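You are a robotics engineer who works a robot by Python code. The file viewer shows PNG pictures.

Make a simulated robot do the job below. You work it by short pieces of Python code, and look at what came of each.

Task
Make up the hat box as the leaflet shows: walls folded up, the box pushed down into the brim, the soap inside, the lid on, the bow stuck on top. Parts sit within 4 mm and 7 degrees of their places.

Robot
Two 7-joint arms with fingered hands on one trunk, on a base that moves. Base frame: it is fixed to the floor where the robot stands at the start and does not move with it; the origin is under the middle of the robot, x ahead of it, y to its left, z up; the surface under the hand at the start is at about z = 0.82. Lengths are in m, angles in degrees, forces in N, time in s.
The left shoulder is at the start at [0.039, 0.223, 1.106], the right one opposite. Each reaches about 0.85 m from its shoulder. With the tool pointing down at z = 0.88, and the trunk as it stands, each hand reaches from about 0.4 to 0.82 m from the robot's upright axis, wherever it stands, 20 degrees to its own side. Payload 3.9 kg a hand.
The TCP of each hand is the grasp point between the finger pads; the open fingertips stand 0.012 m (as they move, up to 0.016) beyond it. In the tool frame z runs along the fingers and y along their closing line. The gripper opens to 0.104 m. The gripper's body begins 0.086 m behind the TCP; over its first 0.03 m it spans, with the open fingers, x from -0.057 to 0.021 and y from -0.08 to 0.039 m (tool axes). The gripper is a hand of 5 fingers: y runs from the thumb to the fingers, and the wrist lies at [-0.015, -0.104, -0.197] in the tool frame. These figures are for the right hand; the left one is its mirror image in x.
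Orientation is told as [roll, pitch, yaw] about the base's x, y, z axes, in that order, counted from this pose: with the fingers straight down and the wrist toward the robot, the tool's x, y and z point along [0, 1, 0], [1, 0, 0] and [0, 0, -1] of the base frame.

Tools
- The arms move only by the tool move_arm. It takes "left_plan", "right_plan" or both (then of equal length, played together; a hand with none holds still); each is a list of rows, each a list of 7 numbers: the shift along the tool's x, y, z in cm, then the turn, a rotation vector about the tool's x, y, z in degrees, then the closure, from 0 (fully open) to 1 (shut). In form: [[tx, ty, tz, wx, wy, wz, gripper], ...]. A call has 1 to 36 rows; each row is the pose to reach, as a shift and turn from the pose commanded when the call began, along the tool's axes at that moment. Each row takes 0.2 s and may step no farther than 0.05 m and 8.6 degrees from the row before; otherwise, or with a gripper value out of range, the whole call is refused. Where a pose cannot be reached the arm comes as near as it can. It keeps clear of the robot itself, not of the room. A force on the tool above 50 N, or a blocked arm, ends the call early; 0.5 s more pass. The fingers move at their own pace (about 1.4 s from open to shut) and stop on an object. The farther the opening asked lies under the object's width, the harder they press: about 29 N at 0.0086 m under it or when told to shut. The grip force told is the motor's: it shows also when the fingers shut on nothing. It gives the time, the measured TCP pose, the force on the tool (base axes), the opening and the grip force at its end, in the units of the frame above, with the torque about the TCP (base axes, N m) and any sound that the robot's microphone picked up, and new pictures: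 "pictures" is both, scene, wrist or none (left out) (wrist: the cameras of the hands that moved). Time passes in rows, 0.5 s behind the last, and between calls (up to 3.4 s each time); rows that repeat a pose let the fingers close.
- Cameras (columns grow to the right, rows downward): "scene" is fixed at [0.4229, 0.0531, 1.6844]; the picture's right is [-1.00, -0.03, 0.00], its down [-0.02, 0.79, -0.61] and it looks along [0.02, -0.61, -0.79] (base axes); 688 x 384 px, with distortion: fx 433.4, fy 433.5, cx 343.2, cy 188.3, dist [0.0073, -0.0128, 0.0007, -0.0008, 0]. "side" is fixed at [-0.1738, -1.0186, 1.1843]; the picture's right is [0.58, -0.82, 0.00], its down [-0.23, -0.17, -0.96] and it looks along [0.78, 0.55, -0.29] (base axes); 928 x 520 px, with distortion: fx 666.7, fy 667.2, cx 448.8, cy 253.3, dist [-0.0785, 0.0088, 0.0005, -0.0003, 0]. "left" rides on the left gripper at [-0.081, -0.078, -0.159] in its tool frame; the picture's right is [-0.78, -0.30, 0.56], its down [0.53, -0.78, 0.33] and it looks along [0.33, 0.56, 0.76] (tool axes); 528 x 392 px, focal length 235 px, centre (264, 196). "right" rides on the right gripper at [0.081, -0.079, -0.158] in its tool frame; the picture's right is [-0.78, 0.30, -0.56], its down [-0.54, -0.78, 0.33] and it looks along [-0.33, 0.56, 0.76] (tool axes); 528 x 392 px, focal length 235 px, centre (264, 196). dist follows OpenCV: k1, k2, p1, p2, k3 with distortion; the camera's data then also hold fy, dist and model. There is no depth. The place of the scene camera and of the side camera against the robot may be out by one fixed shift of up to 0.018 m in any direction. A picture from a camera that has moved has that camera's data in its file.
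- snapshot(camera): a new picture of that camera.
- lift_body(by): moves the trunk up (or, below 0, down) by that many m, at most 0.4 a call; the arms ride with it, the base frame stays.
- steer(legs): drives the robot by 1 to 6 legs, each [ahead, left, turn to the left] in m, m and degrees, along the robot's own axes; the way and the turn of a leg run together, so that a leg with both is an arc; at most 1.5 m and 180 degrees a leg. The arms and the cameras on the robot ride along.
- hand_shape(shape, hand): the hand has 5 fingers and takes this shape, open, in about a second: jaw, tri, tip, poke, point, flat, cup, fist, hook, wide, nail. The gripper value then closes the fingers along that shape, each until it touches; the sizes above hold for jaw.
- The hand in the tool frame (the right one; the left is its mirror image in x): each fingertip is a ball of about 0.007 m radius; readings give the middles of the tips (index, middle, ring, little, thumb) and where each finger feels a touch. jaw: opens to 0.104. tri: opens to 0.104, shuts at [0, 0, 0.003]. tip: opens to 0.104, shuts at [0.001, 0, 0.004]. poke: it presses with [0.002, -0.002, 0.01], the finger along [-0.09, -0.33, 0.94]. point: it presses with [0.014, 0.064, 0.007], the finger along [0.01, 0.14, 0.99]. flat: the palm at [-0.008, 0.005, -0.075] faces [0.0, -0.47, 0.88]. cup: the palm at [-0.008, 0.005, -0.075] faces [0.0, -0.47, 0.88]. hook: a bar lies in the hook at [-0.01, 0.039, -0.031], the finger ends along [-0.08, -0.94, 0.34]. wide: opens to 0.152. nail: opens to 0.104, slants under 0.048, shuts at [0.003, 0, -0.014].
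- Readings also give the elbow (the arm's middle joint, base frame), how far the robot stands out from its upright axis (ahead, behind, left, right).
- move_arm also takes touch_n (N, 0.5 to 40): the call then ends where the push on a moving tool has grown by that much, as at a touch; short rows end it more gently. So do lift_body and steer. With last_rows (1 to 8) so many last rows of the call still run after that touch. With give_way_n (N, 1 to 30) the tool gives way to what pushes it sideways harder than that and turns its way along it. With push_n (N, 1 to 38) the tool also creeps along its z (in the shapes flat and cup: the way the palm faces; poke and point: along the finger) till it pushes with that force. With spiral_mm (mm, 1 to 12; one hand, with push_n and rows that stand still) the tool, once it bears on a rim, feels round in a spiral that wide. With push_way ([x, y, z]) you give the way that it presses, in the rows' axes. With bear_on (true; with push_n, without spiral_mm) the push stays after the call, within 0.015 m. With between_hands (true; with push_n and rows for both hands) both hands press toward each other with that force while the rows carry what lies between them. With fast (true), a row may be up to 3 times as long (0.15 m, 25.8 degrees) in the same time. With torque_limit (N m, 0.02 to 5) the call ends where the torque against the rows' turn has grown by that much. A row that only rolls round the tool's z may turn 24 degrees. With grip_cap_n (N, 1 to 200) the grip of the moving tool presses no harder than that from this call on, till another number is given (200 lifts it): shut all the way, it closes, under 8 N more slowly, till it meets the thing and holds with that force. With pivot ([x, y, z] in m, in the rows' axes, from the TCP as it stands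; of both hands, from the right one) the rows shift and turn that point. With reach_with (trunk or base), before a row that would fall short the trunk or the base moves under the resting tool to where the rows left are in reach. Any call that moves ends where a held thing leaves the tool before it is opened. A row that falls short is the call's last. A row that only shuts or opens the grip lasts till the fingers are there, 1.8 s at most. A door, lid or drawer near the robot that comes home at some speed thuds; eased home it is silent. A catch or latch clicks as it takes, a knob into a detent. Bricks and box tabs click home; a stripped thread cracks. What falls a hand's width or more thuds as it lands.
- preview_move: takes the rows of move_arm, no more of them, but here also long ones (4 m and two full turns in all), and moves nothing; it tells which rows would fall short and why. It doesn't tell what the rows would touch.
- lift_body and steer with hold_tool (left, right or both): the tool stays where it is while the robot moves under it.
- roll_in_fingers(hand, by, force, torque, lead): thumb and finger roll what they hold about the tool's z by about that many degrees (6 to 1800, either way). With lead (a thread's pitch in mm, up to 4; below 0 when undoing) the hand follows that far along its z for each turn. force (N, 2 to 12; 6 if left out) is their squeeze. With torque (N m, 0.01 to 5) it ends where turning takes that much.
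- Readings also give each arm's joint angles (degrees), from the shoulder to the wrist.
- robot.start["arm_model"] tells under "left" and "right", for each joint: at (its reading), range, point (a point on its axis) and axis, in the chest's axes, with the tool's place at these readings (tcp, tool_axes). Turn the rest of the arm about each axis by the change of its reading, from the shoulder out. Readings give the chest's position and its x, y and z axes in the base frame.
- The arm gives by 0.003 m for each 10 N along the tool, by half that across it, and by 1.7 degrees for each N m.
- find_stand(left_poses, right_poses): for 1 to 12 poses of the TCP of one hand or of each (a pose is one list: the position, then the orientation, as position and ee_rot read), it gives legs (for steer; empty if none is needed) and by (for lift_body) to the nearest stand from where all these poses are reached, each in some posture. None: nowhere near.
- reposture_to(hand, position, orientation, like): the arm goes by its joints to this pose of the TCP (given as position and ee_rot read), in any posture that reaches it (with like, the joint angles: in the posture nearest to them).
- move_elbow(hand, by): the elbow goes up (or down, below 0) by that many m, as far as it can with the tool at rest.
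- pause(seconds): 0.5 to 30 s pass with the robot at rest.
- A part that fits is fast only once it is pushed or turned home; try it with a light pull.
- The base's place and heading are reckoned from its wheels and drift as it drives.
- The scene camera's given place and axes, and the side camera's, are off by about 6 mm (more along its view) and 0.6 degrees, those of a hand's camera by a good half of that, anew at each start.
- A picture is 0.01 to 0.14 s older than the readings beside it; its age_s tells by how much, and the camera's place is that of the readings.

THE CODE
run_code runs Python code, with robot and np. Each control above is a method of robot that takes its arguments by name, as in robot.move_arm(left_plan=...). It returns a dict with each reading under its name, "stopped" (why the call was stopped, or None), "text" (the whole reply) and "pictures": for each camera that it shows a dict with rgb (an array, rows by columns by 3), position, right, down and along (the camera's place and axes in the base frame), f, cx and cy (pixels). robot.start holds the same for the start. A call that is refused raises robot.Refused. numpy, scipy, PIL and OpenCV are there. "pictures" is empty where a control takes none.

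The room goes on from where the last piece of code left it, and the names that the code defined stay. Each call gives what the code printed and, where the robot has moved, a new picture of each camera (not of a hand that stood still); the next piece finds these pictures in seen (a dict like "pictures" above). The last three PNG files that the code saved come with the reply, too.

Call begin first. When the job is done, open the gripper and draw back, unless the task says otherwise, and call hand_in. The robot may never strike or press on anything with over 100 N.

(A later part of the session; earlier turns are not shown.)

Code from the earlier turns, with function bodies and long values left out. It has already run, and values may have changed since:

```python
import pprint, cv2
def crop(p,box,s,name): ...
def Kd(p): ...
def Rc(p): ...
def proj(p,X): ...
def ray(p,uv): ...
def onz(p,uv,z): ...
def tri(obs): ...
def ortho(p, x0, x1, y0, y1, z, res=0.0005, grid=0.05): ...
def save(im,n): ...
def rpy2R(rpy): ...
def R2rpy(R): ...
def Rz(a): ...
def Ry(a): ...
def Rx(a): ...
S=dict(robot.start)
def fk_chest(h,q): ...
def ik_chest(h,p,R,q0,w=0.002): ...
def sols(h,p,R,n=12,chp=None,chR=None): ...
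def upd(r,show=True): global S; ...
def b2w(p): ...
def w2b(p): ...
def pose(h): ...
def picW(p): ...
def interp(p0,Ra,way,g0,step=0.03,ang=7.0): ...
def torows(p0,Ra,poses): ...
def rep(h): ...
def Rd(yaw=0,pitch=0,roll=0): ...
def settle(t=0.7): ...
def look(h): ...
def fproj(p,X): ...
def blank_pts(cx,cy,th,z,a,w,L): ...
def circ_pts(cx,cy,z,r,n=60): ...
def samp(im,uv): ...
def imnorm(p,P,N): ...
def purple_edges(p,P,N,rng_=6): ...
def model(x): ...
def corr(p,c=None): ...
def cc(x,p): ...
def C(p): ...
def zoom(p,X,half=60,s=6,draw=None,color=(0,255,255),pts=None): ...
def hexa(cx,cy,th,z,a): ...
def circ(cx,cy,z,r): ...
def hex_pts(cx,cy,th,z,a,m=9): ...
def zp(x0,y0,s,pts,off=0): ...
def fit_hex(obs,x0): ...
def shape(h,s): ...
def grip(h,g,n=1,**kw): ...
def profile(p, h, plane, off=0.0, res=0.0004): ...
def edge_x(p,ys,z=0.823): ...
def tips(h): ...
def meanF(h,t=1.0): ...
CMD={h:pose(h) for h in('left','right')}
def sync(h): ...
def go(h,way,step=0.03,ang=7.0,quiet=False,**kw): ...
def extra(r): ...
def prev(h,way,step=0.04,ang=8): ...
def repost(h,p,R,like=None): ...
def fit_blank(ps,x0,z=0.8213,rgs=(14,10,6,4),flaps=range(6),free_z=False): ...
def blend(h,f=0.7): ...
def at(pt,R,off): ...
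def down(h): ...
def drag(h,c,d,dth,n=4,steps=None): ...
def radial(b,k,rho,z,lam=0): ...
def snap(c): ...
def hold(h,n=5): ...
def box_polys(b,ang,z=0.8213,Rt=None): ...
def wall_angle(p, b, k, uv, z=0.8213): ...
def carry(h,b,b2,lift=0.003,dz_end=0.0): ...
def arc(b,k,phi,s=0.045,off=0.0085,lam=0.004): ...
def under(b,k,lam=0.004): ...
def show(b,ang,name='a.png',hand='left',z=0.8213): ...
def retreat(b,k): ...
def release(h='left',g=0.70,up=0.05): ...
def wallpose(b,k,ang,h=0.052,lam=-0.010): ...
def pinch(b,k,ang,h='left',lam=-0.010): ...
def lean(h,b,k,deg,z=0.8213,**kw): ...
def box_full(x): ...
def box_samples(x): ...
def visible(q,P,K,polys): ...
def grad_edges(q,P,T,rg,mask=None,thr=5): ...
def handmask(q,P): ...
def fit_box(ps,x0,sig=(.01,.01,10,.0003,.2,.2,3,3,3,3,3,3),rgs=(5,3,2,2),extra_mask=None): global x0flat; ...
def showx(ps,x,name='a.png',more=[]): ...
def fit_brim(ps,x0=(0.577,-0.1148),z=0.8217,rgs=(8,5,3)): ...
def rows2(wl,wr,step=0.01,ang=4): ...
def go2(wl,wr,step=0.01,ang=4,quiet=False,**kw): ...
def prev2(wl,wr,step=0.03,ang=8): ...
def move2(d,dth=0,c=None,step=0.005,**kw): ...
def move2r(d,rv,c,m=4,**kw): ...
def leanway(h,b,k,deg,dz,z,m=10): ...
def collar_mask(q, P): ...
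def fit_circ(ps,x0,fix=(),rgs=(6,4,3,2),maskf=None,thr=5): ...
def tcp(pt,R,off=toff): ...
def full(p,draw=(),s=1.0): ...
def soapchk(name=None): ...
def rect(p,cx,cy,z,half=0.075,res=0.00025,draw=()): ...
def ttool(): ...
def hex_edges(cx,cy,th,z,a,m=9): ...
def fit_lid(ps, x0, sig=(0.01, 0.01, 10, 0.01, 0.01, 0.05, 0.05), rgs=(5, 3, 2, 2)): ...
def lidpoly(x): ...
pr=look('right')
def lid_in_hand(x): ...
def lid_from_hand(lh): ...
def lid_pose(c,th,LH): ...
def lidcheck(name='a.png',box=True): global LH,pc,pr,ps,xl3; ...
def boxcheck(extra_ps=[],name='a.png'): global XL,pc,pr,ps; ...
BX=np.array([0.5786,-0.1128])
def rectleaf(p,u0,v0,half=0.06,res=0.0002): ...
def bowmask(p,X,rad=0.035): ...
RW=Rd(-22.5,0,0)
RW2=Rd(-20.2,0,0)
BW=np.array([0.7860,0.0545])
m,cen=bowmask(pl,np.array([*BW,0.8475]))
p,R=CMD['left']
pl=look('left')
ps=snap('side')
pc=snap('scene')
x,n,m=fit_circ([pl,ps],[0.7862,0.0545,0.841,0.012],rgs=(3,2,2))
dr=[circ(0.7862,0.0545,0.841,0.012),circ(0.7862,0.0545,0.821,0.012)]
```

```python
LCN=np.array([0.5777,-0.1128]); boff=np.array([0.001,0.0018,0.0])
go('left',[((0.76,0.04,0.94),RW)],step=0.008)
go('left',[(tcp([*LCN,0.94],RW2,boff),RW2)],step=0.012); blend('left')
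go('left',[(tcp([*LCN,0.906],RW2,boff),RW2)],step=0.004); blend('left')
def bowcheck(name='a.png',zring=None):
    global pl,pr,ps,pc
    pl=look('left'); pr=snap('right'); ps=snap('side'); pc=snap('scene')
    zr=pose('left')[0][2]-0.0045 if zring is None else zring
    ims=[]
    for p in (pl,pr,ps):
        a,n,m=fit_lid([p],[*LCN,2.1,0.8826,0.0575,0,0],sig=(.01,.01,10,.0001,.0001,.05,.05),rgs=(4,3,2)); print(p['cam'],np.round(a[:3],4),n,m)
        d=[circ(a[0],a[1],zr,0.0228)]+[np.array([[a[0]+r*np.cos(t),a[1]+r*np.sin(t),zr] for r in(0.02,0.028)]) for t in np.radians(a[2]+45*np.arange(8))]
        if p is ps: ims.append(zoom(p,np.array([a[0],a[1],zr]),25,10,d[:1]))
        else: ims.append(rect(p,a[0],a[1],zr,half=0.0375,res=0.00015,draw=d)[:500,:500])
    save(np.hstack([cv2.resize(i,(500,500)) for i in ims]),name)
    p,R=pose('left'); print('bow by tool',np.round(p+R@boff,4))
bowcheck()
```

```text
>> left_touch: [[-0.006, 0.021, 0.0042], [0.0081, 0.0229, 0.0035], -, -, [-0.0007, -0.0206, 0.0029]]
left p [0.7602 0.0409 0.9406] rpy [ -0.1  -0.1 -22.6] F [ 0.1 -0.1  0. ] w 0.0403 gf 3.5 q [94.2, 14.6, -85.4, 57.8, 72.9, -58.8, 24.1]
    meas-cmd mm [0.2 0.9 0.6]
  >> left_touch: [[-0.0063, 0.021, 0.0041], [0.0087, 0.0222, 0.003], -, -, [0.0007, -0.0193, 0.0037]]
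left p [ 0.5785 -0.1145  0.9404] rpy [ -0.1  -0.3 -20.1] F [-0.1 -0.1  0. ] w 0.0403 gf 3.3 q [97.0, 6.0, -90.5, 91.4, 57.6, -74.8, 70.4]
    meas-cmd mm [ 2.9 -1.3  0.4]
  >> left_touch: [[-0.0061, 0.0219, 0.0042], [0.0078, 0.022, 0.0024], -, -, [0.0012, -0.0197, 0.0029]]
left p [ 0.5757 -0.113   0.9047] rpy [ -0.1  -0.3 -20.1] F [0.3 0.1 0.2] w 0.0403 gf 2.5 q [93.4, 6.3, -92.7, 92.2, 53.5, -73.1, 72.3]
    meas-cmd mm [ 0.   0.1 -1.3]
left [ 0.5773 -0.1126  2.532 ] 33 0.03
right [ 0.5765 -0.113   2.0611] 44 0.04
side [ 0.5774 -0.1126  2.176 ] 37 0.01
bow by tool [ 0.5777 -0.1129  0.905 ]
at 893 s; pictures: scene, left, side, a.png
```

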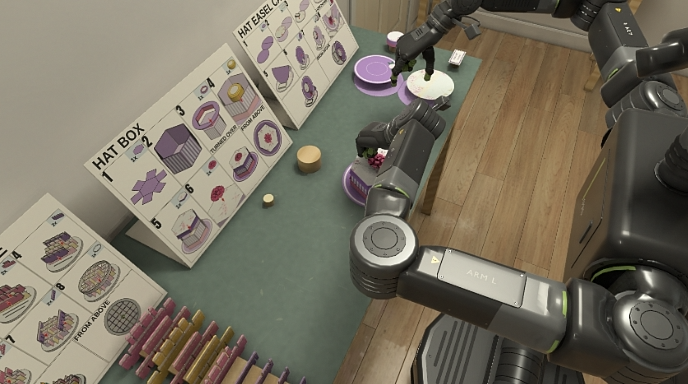

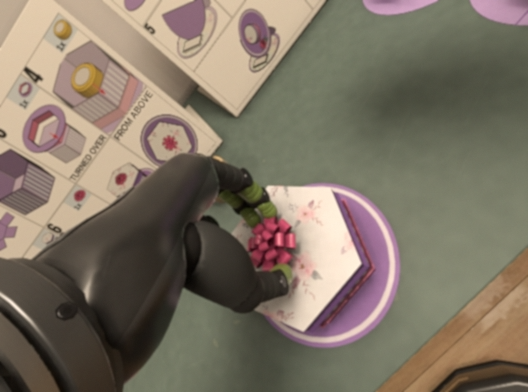

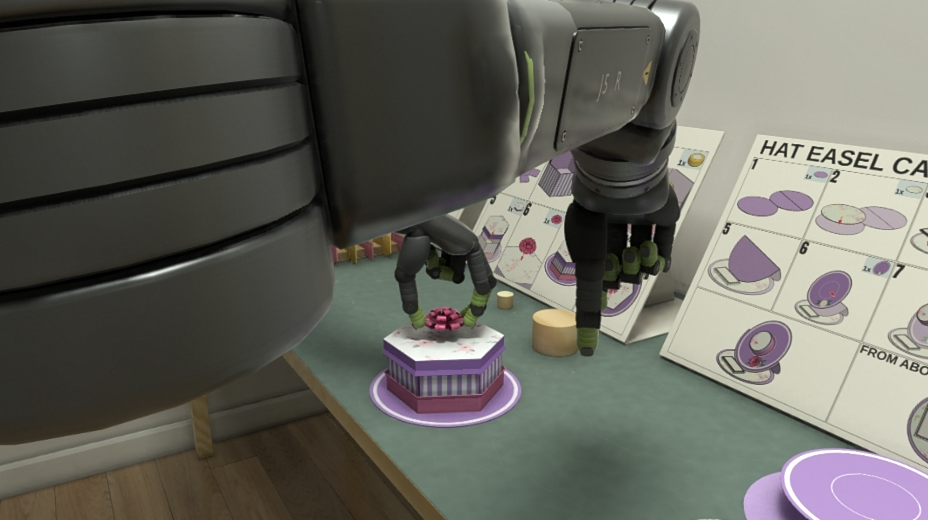

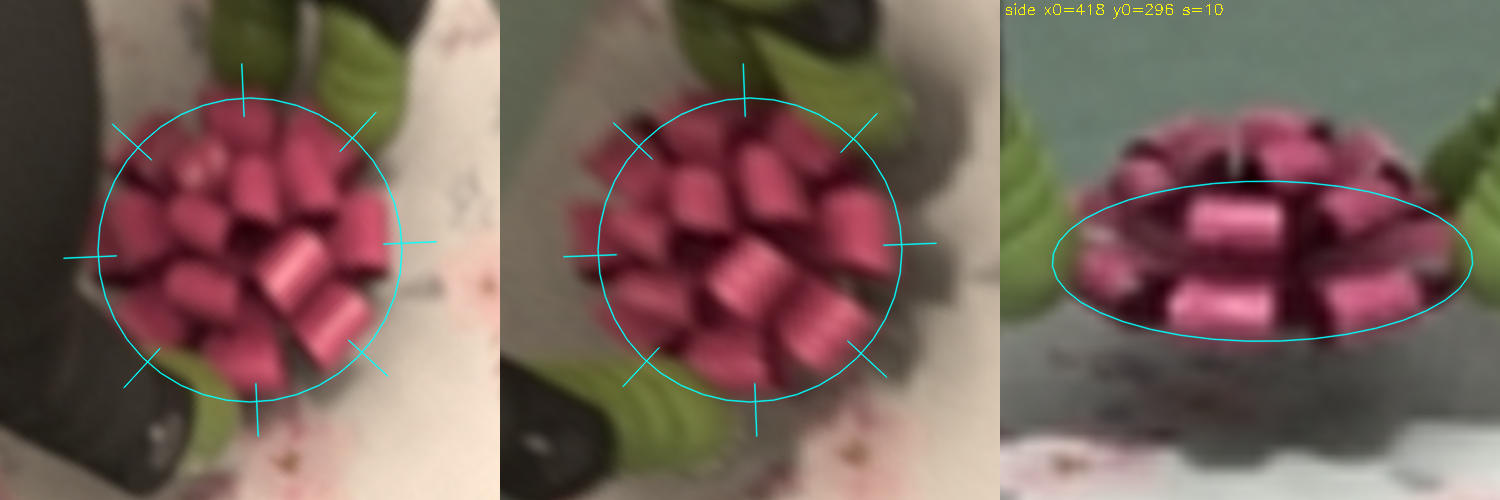

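```python
LCN=np.array([0.5774,-0.1129])
go('left',[(tcp([*(LCN+[0,-0.0004]),0.899],RW2,boff),RW2)],step=0.002); blend('left')
p,R=CMD['left']
go('left',[(tcp([*(LCN+[0,-0.0004]),0.8935],RW2,boff),RW2)],step=0.001,touch_n=2.5); print(meanF('left')); rep('left')
bowcheck(zring=pose('left')[0][2]-0.0032)
```

```text
>> left_touch: [[-0.0066, 0.021, 0.0042], [0.0077, 0.022, 0.0029], -, -, [0.0008, -0.0203, 0.0032]]
left p [ 0.5756 -0.1134  0.899 ] rpy [ -0.1  -0.3 -20.1] F [ 0.8  0.4 -0.4] w 0.0403 gf 2.8 q [92.8, 6.1, -93.0, 91.8, 52.8, -72.7, 72.3]
    meas-cmd mm [ 0.3  0.2 -0. ]
  >> left_touch: [[-0.006, 0.0215, 0.004], [0.0078, 0.0211, 0.0033], -, -, [0.0013, -0.02, 0.0029]]
left p [ 0.5745 -0.1123  0.8938] rpy [  0.1   0.2 -20.1] F [-0.6 -0.3  0.4] w 0.0403 gf 3.1 q [92.4, 6.0, -93.4, 91.7, 52.6, -72.9, 72.3]
    meas-cmd mm [-0.8  1.3  0.3]
[ 0.0387 -0.1463  0.31  ]
left p [ 0.5745 -0.1123  0.8937] rpy [  0.1   0.2 -20.1] F [-0.2 -0.8  1. ] w 0.0403 gf 3.0 q [92.4, 6.0, -93.4, 91.7, 52.6, -72.9, 72.3]
left [ 0.5767 -0.1113  2.45  ] 34 0.06
right [ 0.5765 -0.113   2.1281] 39 0.02
side [ 0.5774 -0.1127  2.1016] 40 0.02
bow by tool [ 0.5766 -0.112   0.8938]
at 898 s; pictures: scene, left, side, a.png
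```

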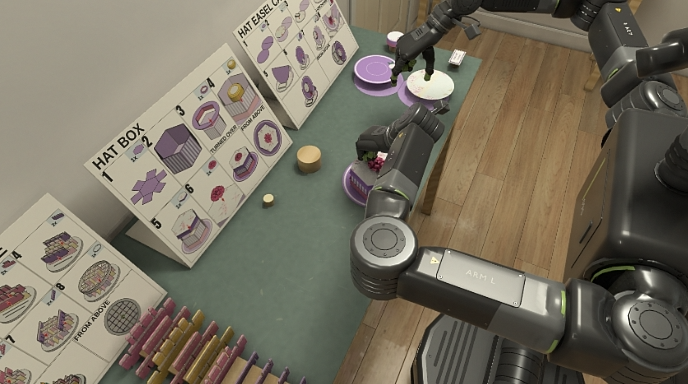

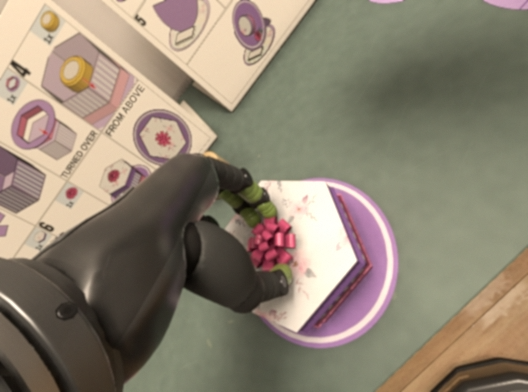

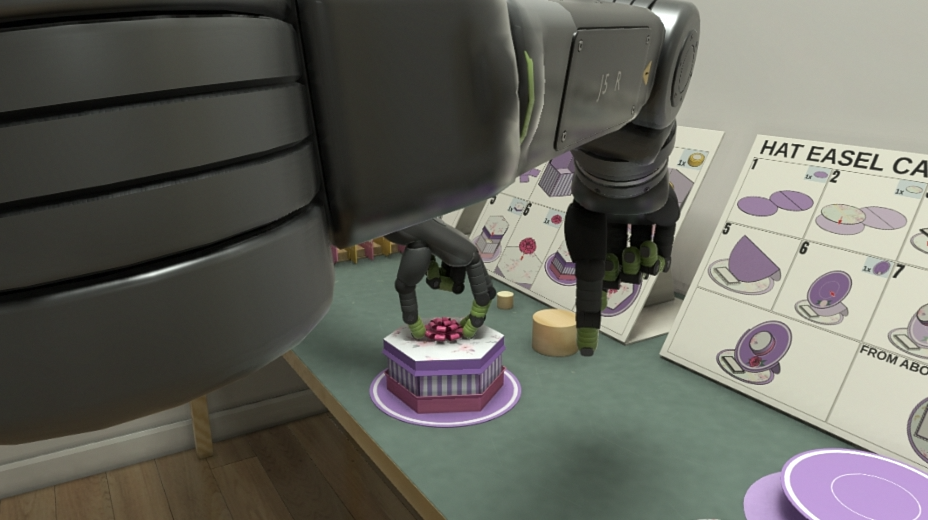

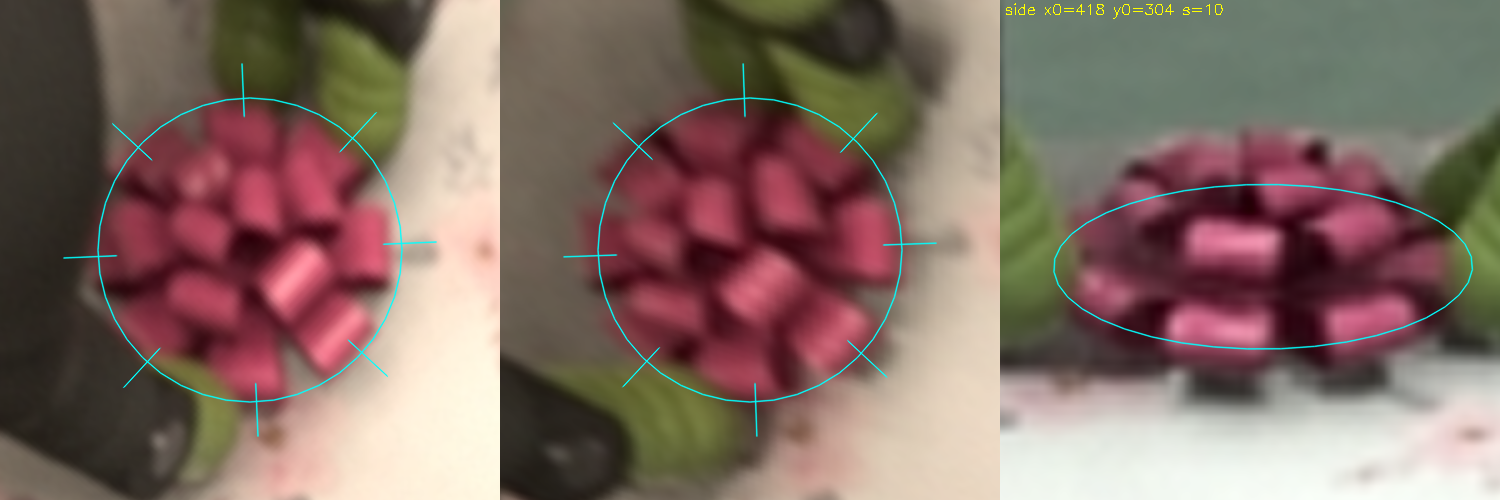

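```python
p,R=CMD['left']
go('left',[(p+[0.0004,-0.0008,0.0003],R,None,3),(p+[0.0004,-0.0008,-0.0012],R,None,3)],step=0.001,touch_n=3); print(meanF('left')); rep('left')
bowcheck(zring=0.8826+0.0065)
```

```text
>> left_touch: [[-0.0113, 0.0256, 0.0101], [0.0084, 0.0217, 0.0031], -, -, [0.001, -0.0204, 0.0033]]
left p [ 0.5739 -0.1158  0.8937] rpy [  0.    0.1 -20.1] F [ 0.  -0.9  2.6] w 0.0403 gf 3.1 q [92.3, 5.6, -93.3, 91.3, 52.5, -72.8, 72.3]
    meas-cmd mm [-1.9 -1.4  1.4]
[ 0.0186 -0.3601  2.44  ]
left p [ 0.574  -0.1157  0.8936] rpy [  0.    0.1 -20.1] F [-0.3 -0.3  2.8] w 0.0403 gf 3.1 q [92.2, 5.7, -93.3, 91.3, 52.4, -72.7, 72.3]
left [ 0.5764 -0.114   2.366 ] 34 0.02
right [ 0.5767 -0.1146  2.0792] 39 0.02
side [ 0.5776 -0.1143  1.9485] 38 0.01
bow by tool [ 0.576  -0.1153  0.8936]
at 901 s; pictures: scene, side, a.png
```

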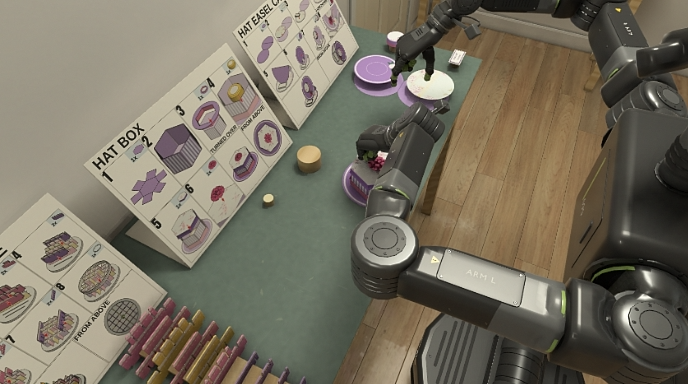

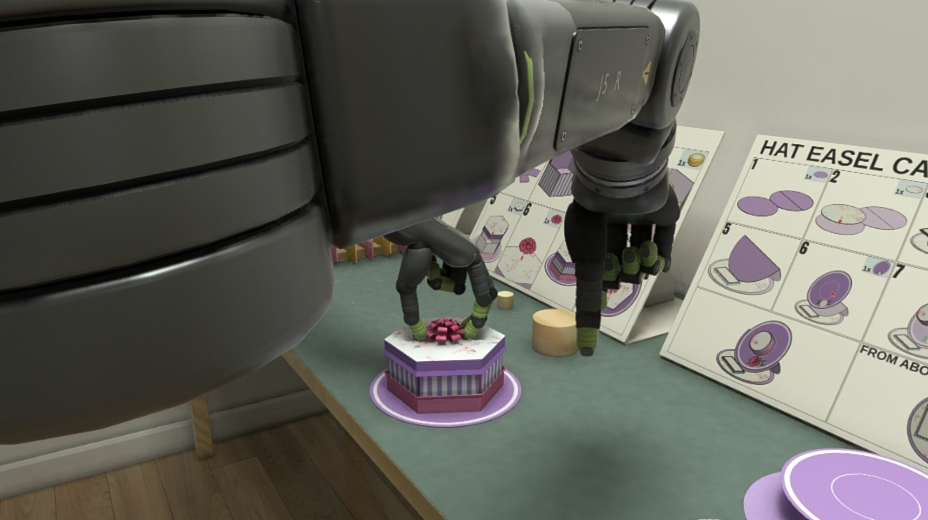

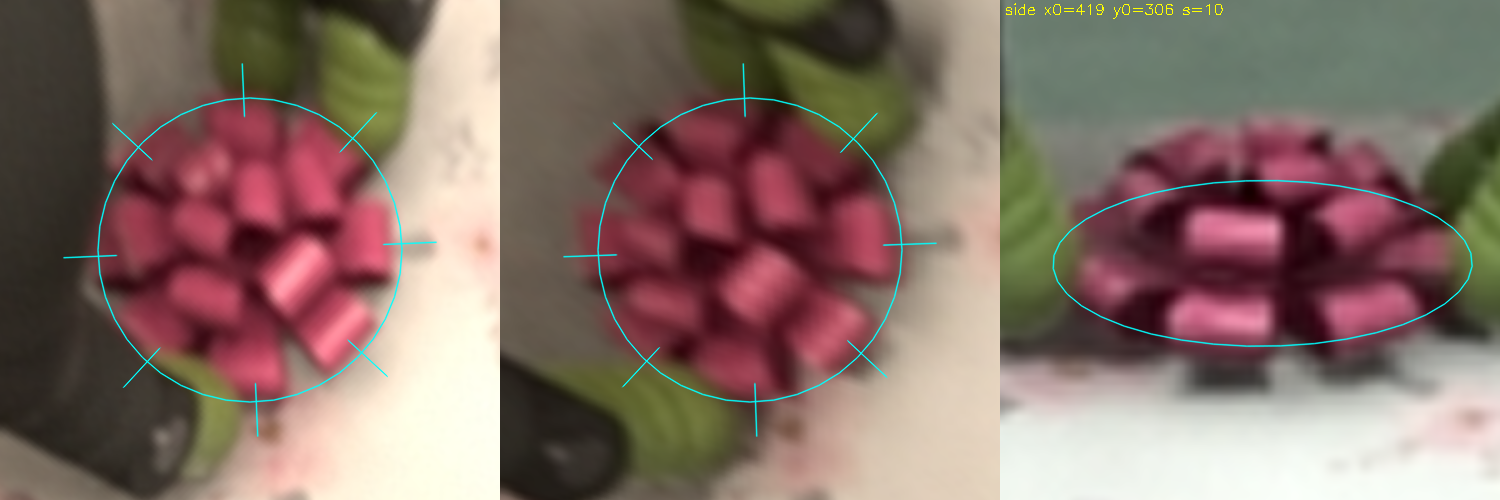

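```python
p,R=CMD['left']
go('left',[(p+[0.0003,0.0006,0.0018],R,None,3)],step=0.001); print(meanF('left'))
p,R=CMD['left']
go('left',[(p,R,0.62,2),(p,R,0.48,6)]); 
blend('left'); p,R=CMD['left']
go('left',[(p+[0,0,0.03],R)],step=0.004); go('left',[(p+[0.02,0.02,0.06],R)],step=0.01)
bowcheck(zring=0.8826+0.0065)
b=fit_brim([pl,pr,ps],x0=tuple(BX)); print(b,[fit_brim([p],x0=tuple(BX))[0] for p in(pl,pr,ps)])
```

```text
>> left_touch: [[-0.0061, 0.0211, 0.0043], [0.0087, 0.0217, 0.0026], -, -, [-0.0008, -0.0197, 0.0034]]
left p [ 0.5754 -0.1145  0.8938] rpy [  0.1   0.2 -20.1] F [-0.5 -1.   0.7] w 0.0403 gf 2.5 q [92.3, 5.8, -93.2, 91.3, 52.7, -72.9, 72.1]
    meas-cmd mm [-0.7 -0.6 -0.3]
[ 0.08   -0.1942  0.08  ]
  >> left_mean force: [-0.05, 0.14, -0.11] | right_mean force: [-0.15, 0.06, 0.01]
left p [ 0.5759 -0.1146  0.8936] rpy [  0.1   0.2 -20.1] F [ 0.3 -0.3  0. ] w 0.0531 gf 0.0 q [92.3, 5.7, -93.2, 91.2, 52.6, -72.8, 72.0]
    meas-cmd mm [-0.2 -0.8 -0.5]
left p [ 0.5756 -0.1131  0.9245] rpy [  0.1   0.2 -20.1] F [ 0.2 -0.2 -0.2] w 0.0535 gf 0.0 q [95.6, 5.9, -91.6, 91.6, 56.3, -74.5, 70.9]
    meas-cmd mm [-0.3  1.3  0.7]
left p [ 0.5947 -0.0929  0.9544] rpy [  0.1   0.2 -20.1] F [-0.   0.5 -0.1] w 0.0535 gf 0.0 q [97.8, 8.8, -88.9, 90.5, 59.8, -74.8, 65.8]
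    meas-cmd mm [-1.2  1.5  0.7]
left [ 0.5773 -0.113   2.3763] 46 0.03
right [ 0.5777 -0.1128  2.231 ] 54 0.02
side [ 0.5783 -0.1127  2.0753] 54 0.01
bow by tool [ 0.5966 -0.0928  0.9542]
(array([ 0.5779, -0.1134]), 180, 0.19) [array([ 0.578 , -0.1133]), array([ 0.5775, -0.1136]), array([ 0.5783, -0.1135])]
at 910 s; pictures: scene, left, side, a.png
```

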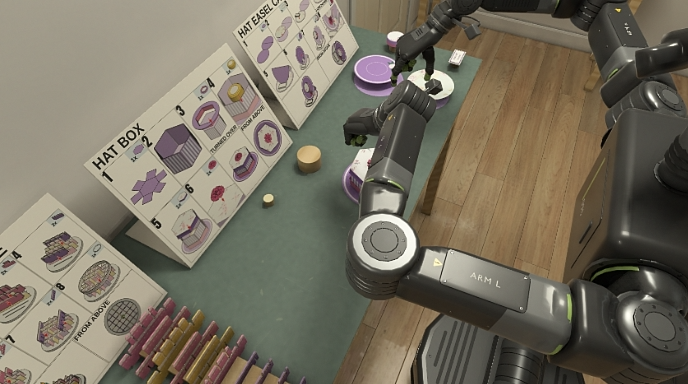

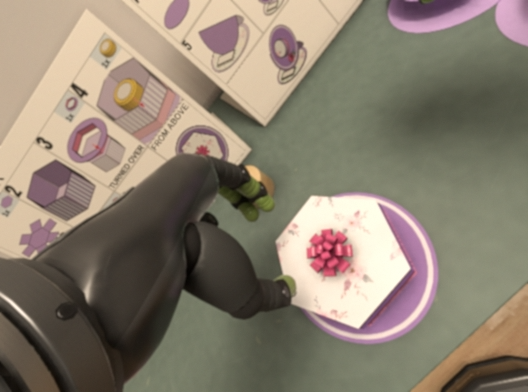

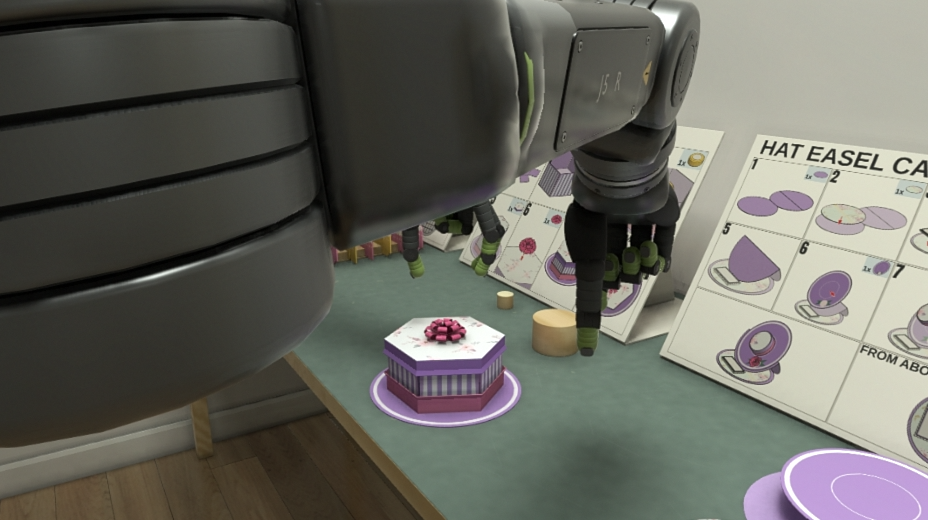

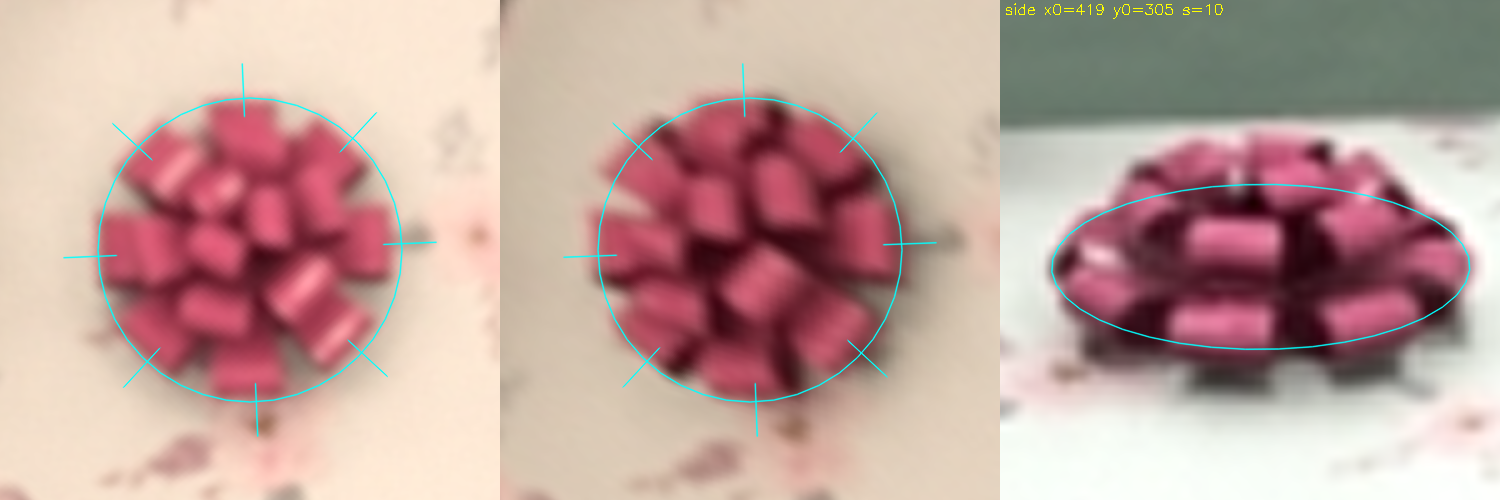

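```python
BC=np.array([0.5779,-0.1122])
grip('left',0.97,n=3,grip_cap_n=10); tt=np.array(S['left_fingertips']); print(np.round(tt,4).tolist())
poff=np.r_[tt[[0,1,4]].mean(0)[:2],0]; poff[1]*=0.5
go('left',[(tcp([*BC,0.945],RW2,poff),RW2)],step=0.008); blend('left')
go('left',[(tcp([*BC,0.918],RW2,poff),RW2)],step=0.004); blend('left'); print(tips('left')[[0,1,4]])
p,R=CMD['left']
r=go('left',[(p,R,None,12)],push_n=3); print(tips('left')[[0,1,4]]); print([l for l in r['text'].split('\n') if 'push' in l or 'sound' in l])
ps=snap('side'); pl=snap('left')
save(np.hstack([zoom(ps,np.array([*BC,0.885]),75,4),zoom(pl,np.array([*BC,0.89]),75,4)]),'a.png')
```

```text
>> left_mean force: [-0.02, 0.05, -0.07] | right_mean force: [-0.05, 0.08, -0.09]
[[-0.0086, 0.0078, 0.0038], [0.0088, 0.0096, 0.0043], [0.0252, -0.0067, -0.0552], [0.0359, -0.0085, -0.0615], [0.0002, -0.0082, 0.003]]
left p [ 0.5744 -0.1129  0.944 ] rpy [  0.1   0.2 -20.1] F [ 0.  -0.1  0.2] w 0.0024 gf 0.0 q [97.6, 6.3, -90.2, 92.0, 58.5, -75.7, 70.1]
    meas-cmd mm [-2.  -1.1 -1. ]
left p [ 0.5776 -0.1102  0.9189] rpy [  0.1   0.3 -20.1] F [0.7 0.1 0.9] w 0.0024 gf 0.1 q [95.0, 6.4, -91.7, 91.7, 55.7, -74.1, 70.7]
    meas-cmd mm [1.2 1.6 0.9]
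[[ 0.5818 -0.1213  0.914 ]
 [ 0.5896 -0.105   0.9146]
 [ 0.5699 -0.107   0.9159]]
  >> left_mean force: [0.15, -0.3, 0.88] | left_touch: [-, [0.0038, 0.0056, 0.0112], -, -, -] | right_mean force: [0.07, 0.12, 0.13]
left p [ 0.5783 -0.1117  0.9104] rpy [  0.1   0.1 -20.1] F [ 0.5 -0.9  2.1] w 0.005 gf 0.1 q [94.1, 6.4, -92.2, 91.7, 54.5, -73.6, 71.1]
    meas-cmd mm [ 1.  -1.1 -0. ]
[[ 0.5845 -0.1231  0.9073]
 [ 0.5887 -0.1063  0.9066]
 [ 0.5691 -0.108   0.9074]]
[]
at 919 s; pictures: scene, left, side, a.png
```

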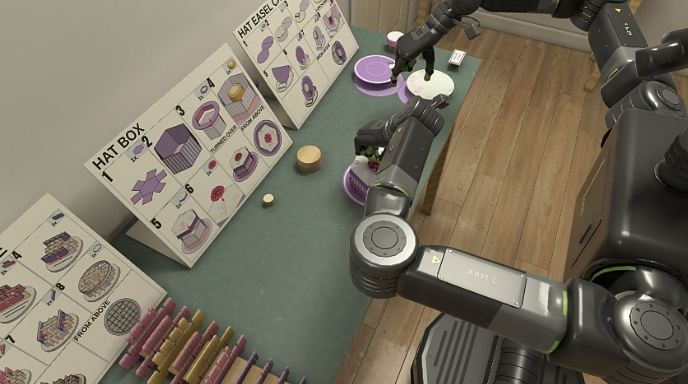

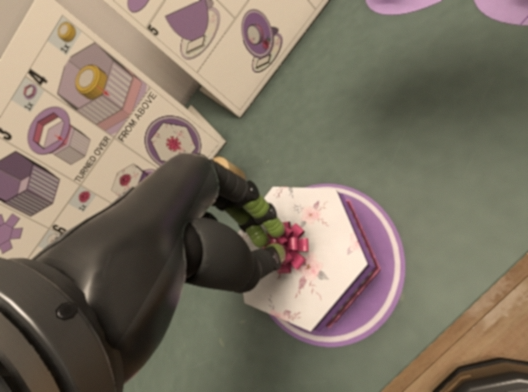

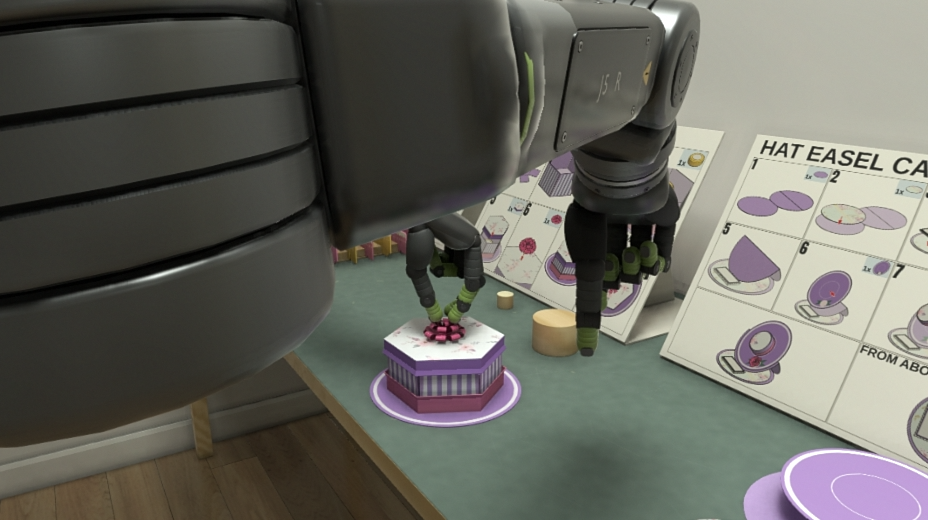

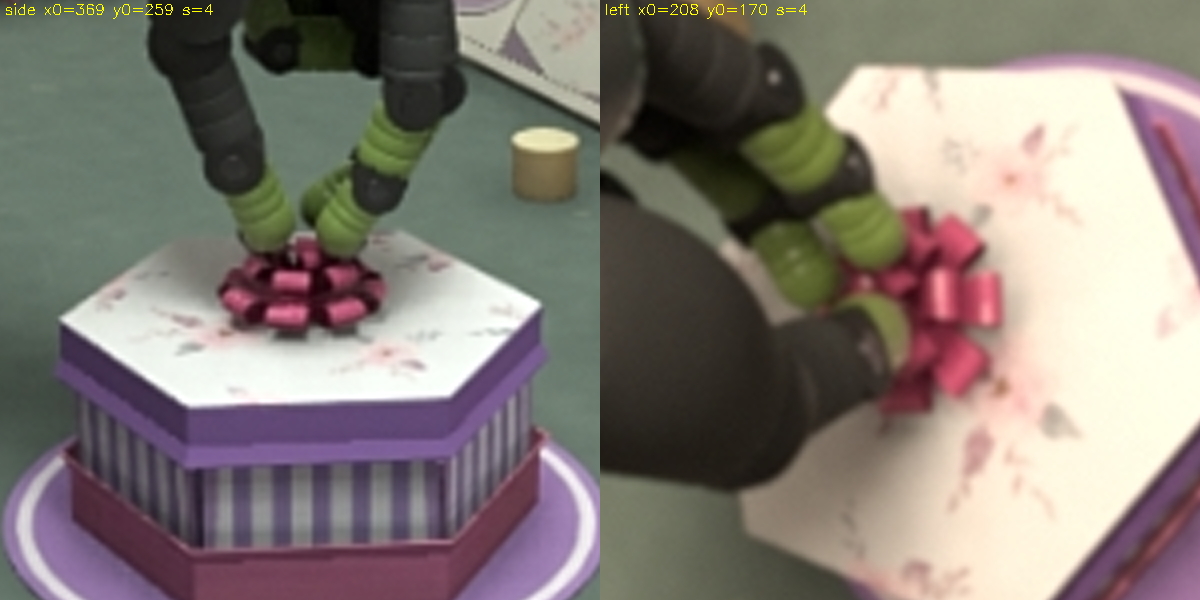

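```python
p,R=CMD['left']
r=go('left',[(p,R,None,22)],push_n=7); print(tips('left')[[0,1,4]]); print(r['text'][:200])
ps1=snap('side')
sync('left'); p,R=CMD['left']
go('left',[(p+[0,0,0.012],R)],step=0.002); go('left',[(p+[0.02,0.02,0.045],R)],step=0.008)
save(zoom(ps1,np.array([*BC,0.875]),80,5),'b.png')
bowcheck(zring=0.8826+0.0065)
b=fit_brim([pl,pr,ps],x0=tuple(BX)); print(b,[fit_brim([p],x0=tuple(BX))[0] for p in(pl,pr,ps)])
```

```text
>> left_mean force: [0.68, -0.05, 6.75] | left_touch: [-, [0.0039, 0.0075, 0.0123], -, -, [-0.0016, -0.0133, 0.0128]] | right_mean force: [0.06, 0.06, -0.01]
left p [ 0.5787 -0.1117  0.9101] rpy [  0.2  -0.5 -20. ] F [ 0.  -0.5  5. ] w 0.0049 gf 0.0 q [93.9, 6.4, -92.2, 91.8, 53.9, -73.6, 71.2]
    meas-cmd mm [ 1.5 -1.2 -0. ]
[[ 0.585  -0.1231  0.9071]
 [ 0.5913 -0.1056  0.9059]
 [ 0.5695 -0.108   0.907 ]]
t: 923.7
left_position: [0.3708, -0.6184, 0.9101]
left_ee_rot: [0.2, -0.5, -42.4]
left_ft_force: [-0.2, -0.5, 5.0]
left_mean force: [0.68, -0.05, 6.75]
left_ft_torque: [-0.01, -0.01, -0.05]
left_grip_
left p [ 0.5761 -0.1111  0.9184] rpy [  0.2  -0.1 -20. ] F [-0.1 -0.3 -0.2] w 0.0048 gf 0.1 q [94.5, 6.4, -91.4, 92.0, 54.9, -74.4, 70.9]
    meas-cmd mm [-2.6  0.5 -3.7]
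left p [ 0.5966 -0.0919  0.951 ] rpy [  0.2  -0.1 -20. ] F [0.8 0.2 0.9] w 0.0047 gf 0.1 q [96.9, 9.1, -88.4, 90.5, 58.9, -74.9, 65.4]
    meas-cmd mm [-2.1 -0.2 -4.1]
left [ 0.5773 -0.1133  2.4189] 49 0.02
right [ 0.5767 -0.1135  2.2483] 54 0.03
side [ 0.5773 -0.1134  2.3711] 54 0.01
bow by tool [ 0.5984 -0.0915  0.9509]
(array([ 0.5782, -0.1132]), 178, 0.2) [array([ 0.5784, -0.113 ]), array([ 0.5776, -0.1134]), array([ 0.5783, -0.1134])]
at 928 s; pictures: scene, left, side, b.png, a.png
```

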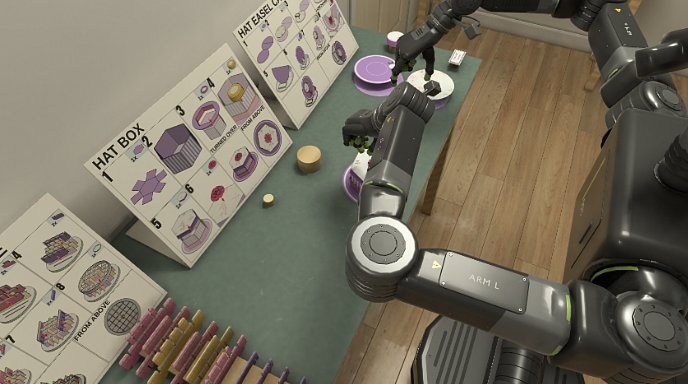

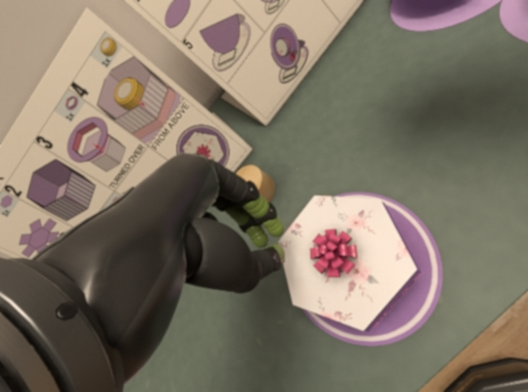

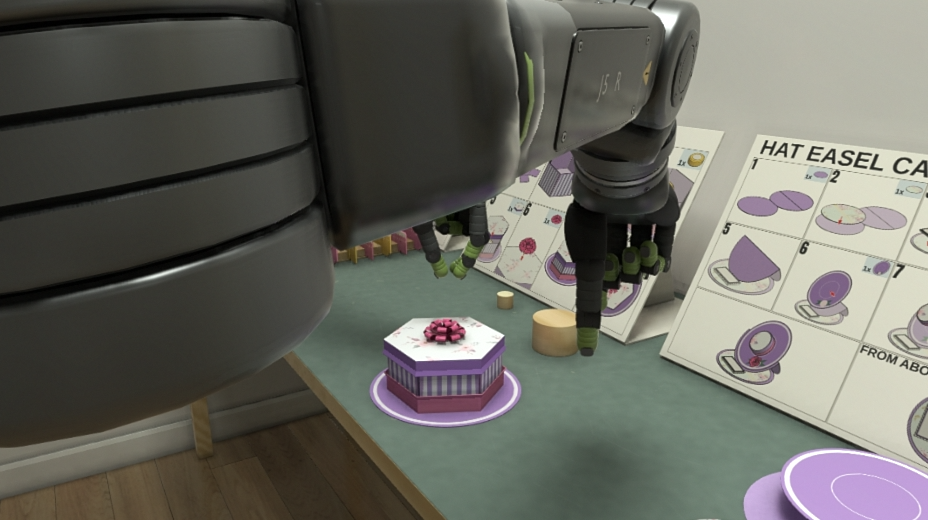

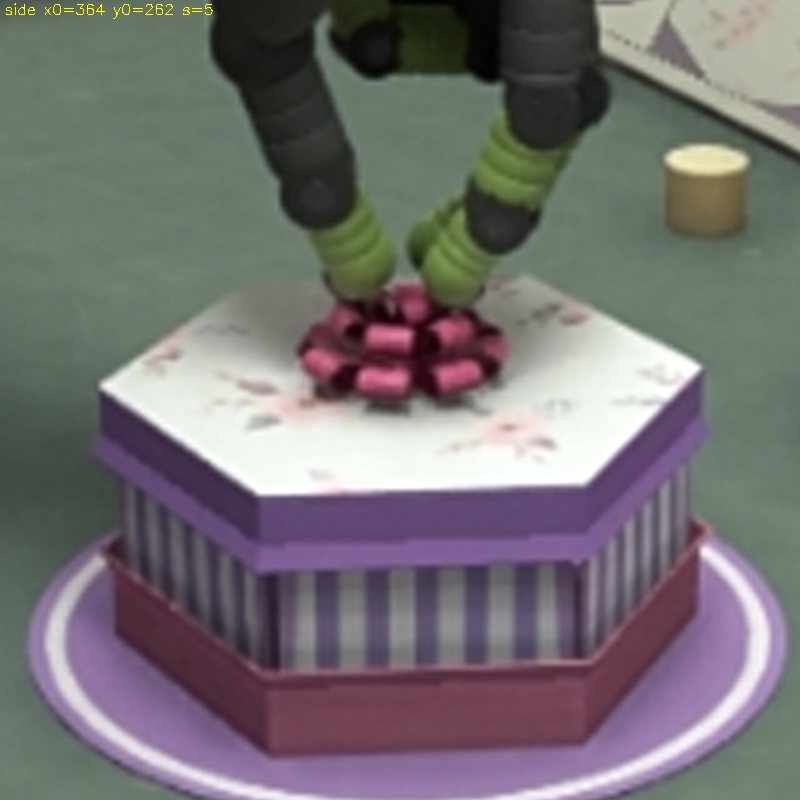

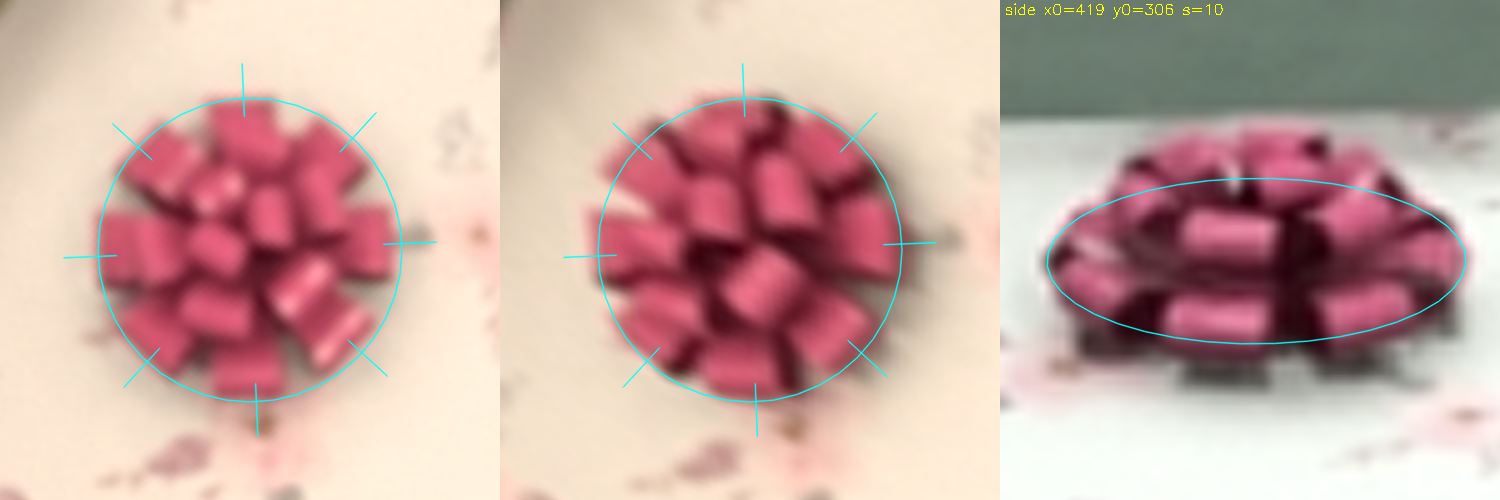

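```python
blend('left',1.0); grip('left',0.42,n=3)
BC=np.array([0.5774,-0.1126])
go('left',[(tcp([*BC,0.935],RW2,boff),RW2)],step=0.006); blend('left')
go('left',[(tcp([*BC,0.910],RW2,boff),RW2)],step=0.004); blend('left')
go('left',[(tcp([*BC,0.8975],RW2,boff),RW2)],step=0.002); blend('left'); print(tips('left')[[0,1,4]])
bowcheck('b.png',zring=0.8891)
```

```text
>> left_mean force: [0.05, 0.11, -0.11] | right_mean force: [0.16, -0.02, -0.1]
left p [ 0.576  -0.1124  0.9357] rpy [ -0.1   0.3 -20.4] F [-0.  -1.   0.7] w 0.0586 gf 0.0 q [95.4, 6.3, -89.2, 91.7, 56.9, -75.8, 68.9]
    meas-cmd mm [0.6 0.5 0.7]
left p [ 0.5763 -0.1121  0.9108] rpy [ -0.1   0.3 -20.4] F [0.2 0.3 0.1] w 0.0587 gf 0.1 q [93.9, 6.4, -91.6, 91.9, 54.8, -73.8, 70.5]
    meas-cmd mm [0.9 0.9 0.8]
left p [ 0.5747 -0.1117  0.8978] rpy [ -0.1   0.3 -20.4] F [ 0.3 -0.3 -0.2] w 0.0587 gf 0.0 q [92.6, 6.3, -92.4, 92.0, 53.2, -73.2, 71.2]
    meas-cmd mm [-0.7  1.2  0.3]
[[ 0.6057 -0.1336  0.8933]
 [ 0.6122 -0.1161  0.8932]
 [ 0.539  -0.0983  0.895 ]]
left [ 0.5769 -0.115   2.5208] 31 0.02
right [ 0.5764 -0.1139  2.2909] 32 0.02
side [ 0.5773 -0.1135  2.4483] 37 0.02
bow by tool [ 0.5767 -0.1114  0.8978]
at 937 s; pictures: scene, left, side, b.png
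```

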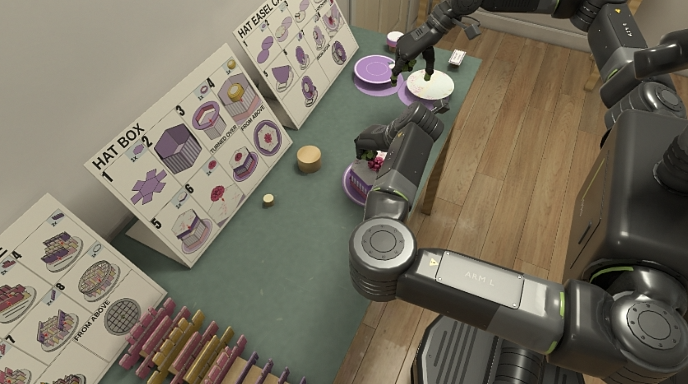

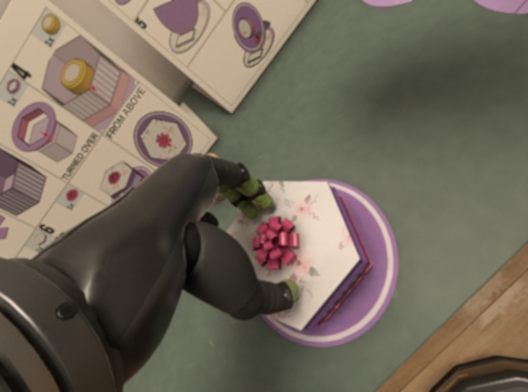

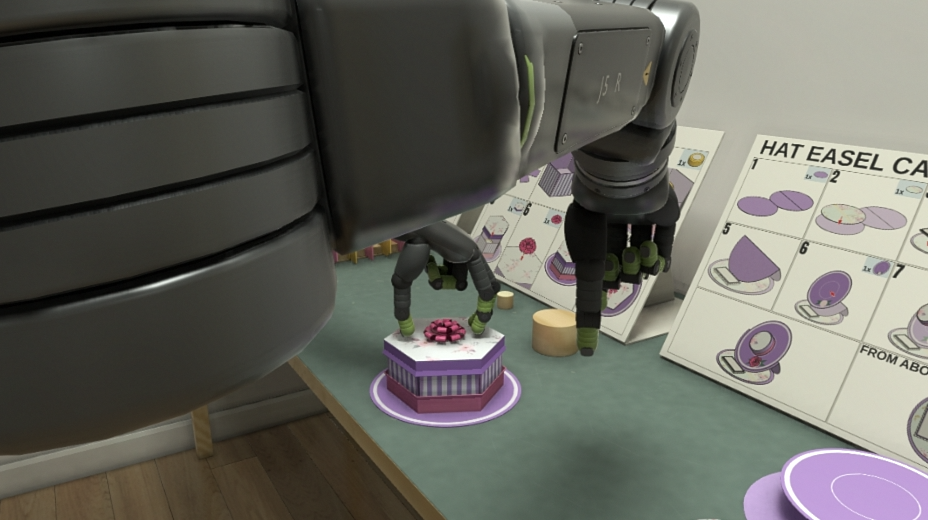

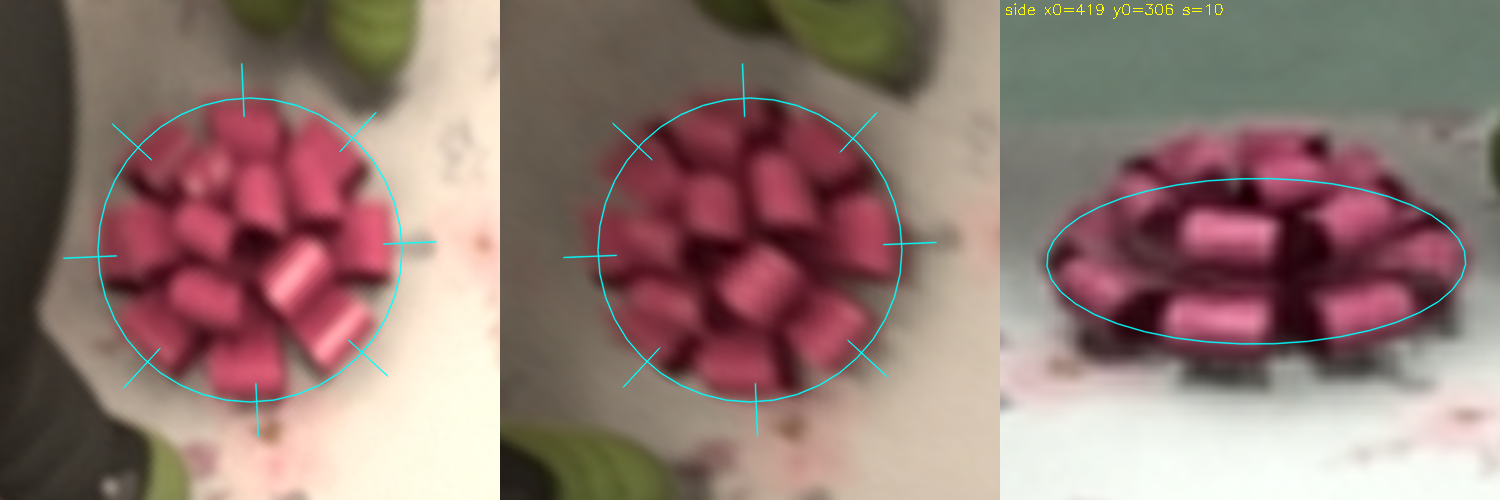

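```python
p,R=CMD['left']
go('left',[(p+[0.0005,-0.0005,-0.001],R,None,2)],step=0.001)
p,R=CMD['left']
r=go('left',[(p,R,0.52,2),(p,R,0.74,8),(p,R,0.74,3)],grip_cap_n=2)
bowcheck('b.png',zring=0.8891); print('brim',fit_brim([pr,ps],x0=tuple(BX)))
p,R=CMD['left']
go('left',[(p+[0.002,-0.001,0],R,None,4)],step=0.001); print(meanF('left'))
bowcheck('a.png',zring=0.8891); print('brim',fit_brim([pr,ps],x0=tuple(BX)))
```

```text
left p [ 0.5763 -0.1139  0.8961] rpy [ -0.1   0.3 -20.4] F [ 0.1 -0.4 -0.6] w 0.0587 gf 0.1 q [92.4, 6.1, -92.4, 91.4, 53.1, -72.9, 71.0]
    meas-cmd mm [ 0.9 -1.3 -0.6]
  >> left_mean force: [0.13, 0.01, -0.01] | left_touch: [[-0.0064, 0.0204, 0.0043], [0.0076, 0.0204, 0.0048], -, -, [-0.0001, -0.0209, 0.0049]] | right_mean force: [0.15, -0.06, -0.02]
left p [ 0.5763 -0.114   0.896 ] rpy [ -0.1   0.3 -20.4] F [0.1 0.2 0.2] w 0.0388 gf 1.8 q [92.4, 6.1, -92.4, 91.4, 53.1, -72.9, 71.0]
    meas-cmd mm [ 0.9 -1.4 -0.7]
left [ 0.5771 -0.1133  2.5907] 33 0.02
right [ 0.5764 -0.1137  2.1849] 42 0.02
side [ 0.5772 -0.1132  2.4668] 42 0.02
bow by tool [ 0.5783 -0.1137  0.8961]
brim (array([ 0.5778, -0.1135]), 121, 0.15)
  >> left_touch: [[-0.0059, 0.0203, 0.0044], [0.0081, 0.0201, 0.0056], -, -, [-0.0007, -0.0222, 0.0061]]
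left p [ 0.5778 -0.1143  0.897 ] rpy [ -0.1   0.3 -20.4] F [-0.9  0.1 -1. ] w 0.0388 gf 1.8 q [92.4, 5.9, -92.3, 90.8, 53.3, -72.8, 70.6]
    meas-cmd mm [ 0.4 -0.7  0.3]
[-0.4096  0.1016  0.34  ]
left [ 0.5785 -0.1149  2.4904] 34 0.02
right [ 0.578  -0.1145  2.1501] 42 0.01
side [ 0.5789 -0.1138  2.4815] 42 0.19
bow by tool [ 0.5797 -0.1141  0.8969]
brim (array([ 0.5778, -0.1135]), 123, 0.14)
at 945 s; pictures: scene, left, side, b.png, a.png
```

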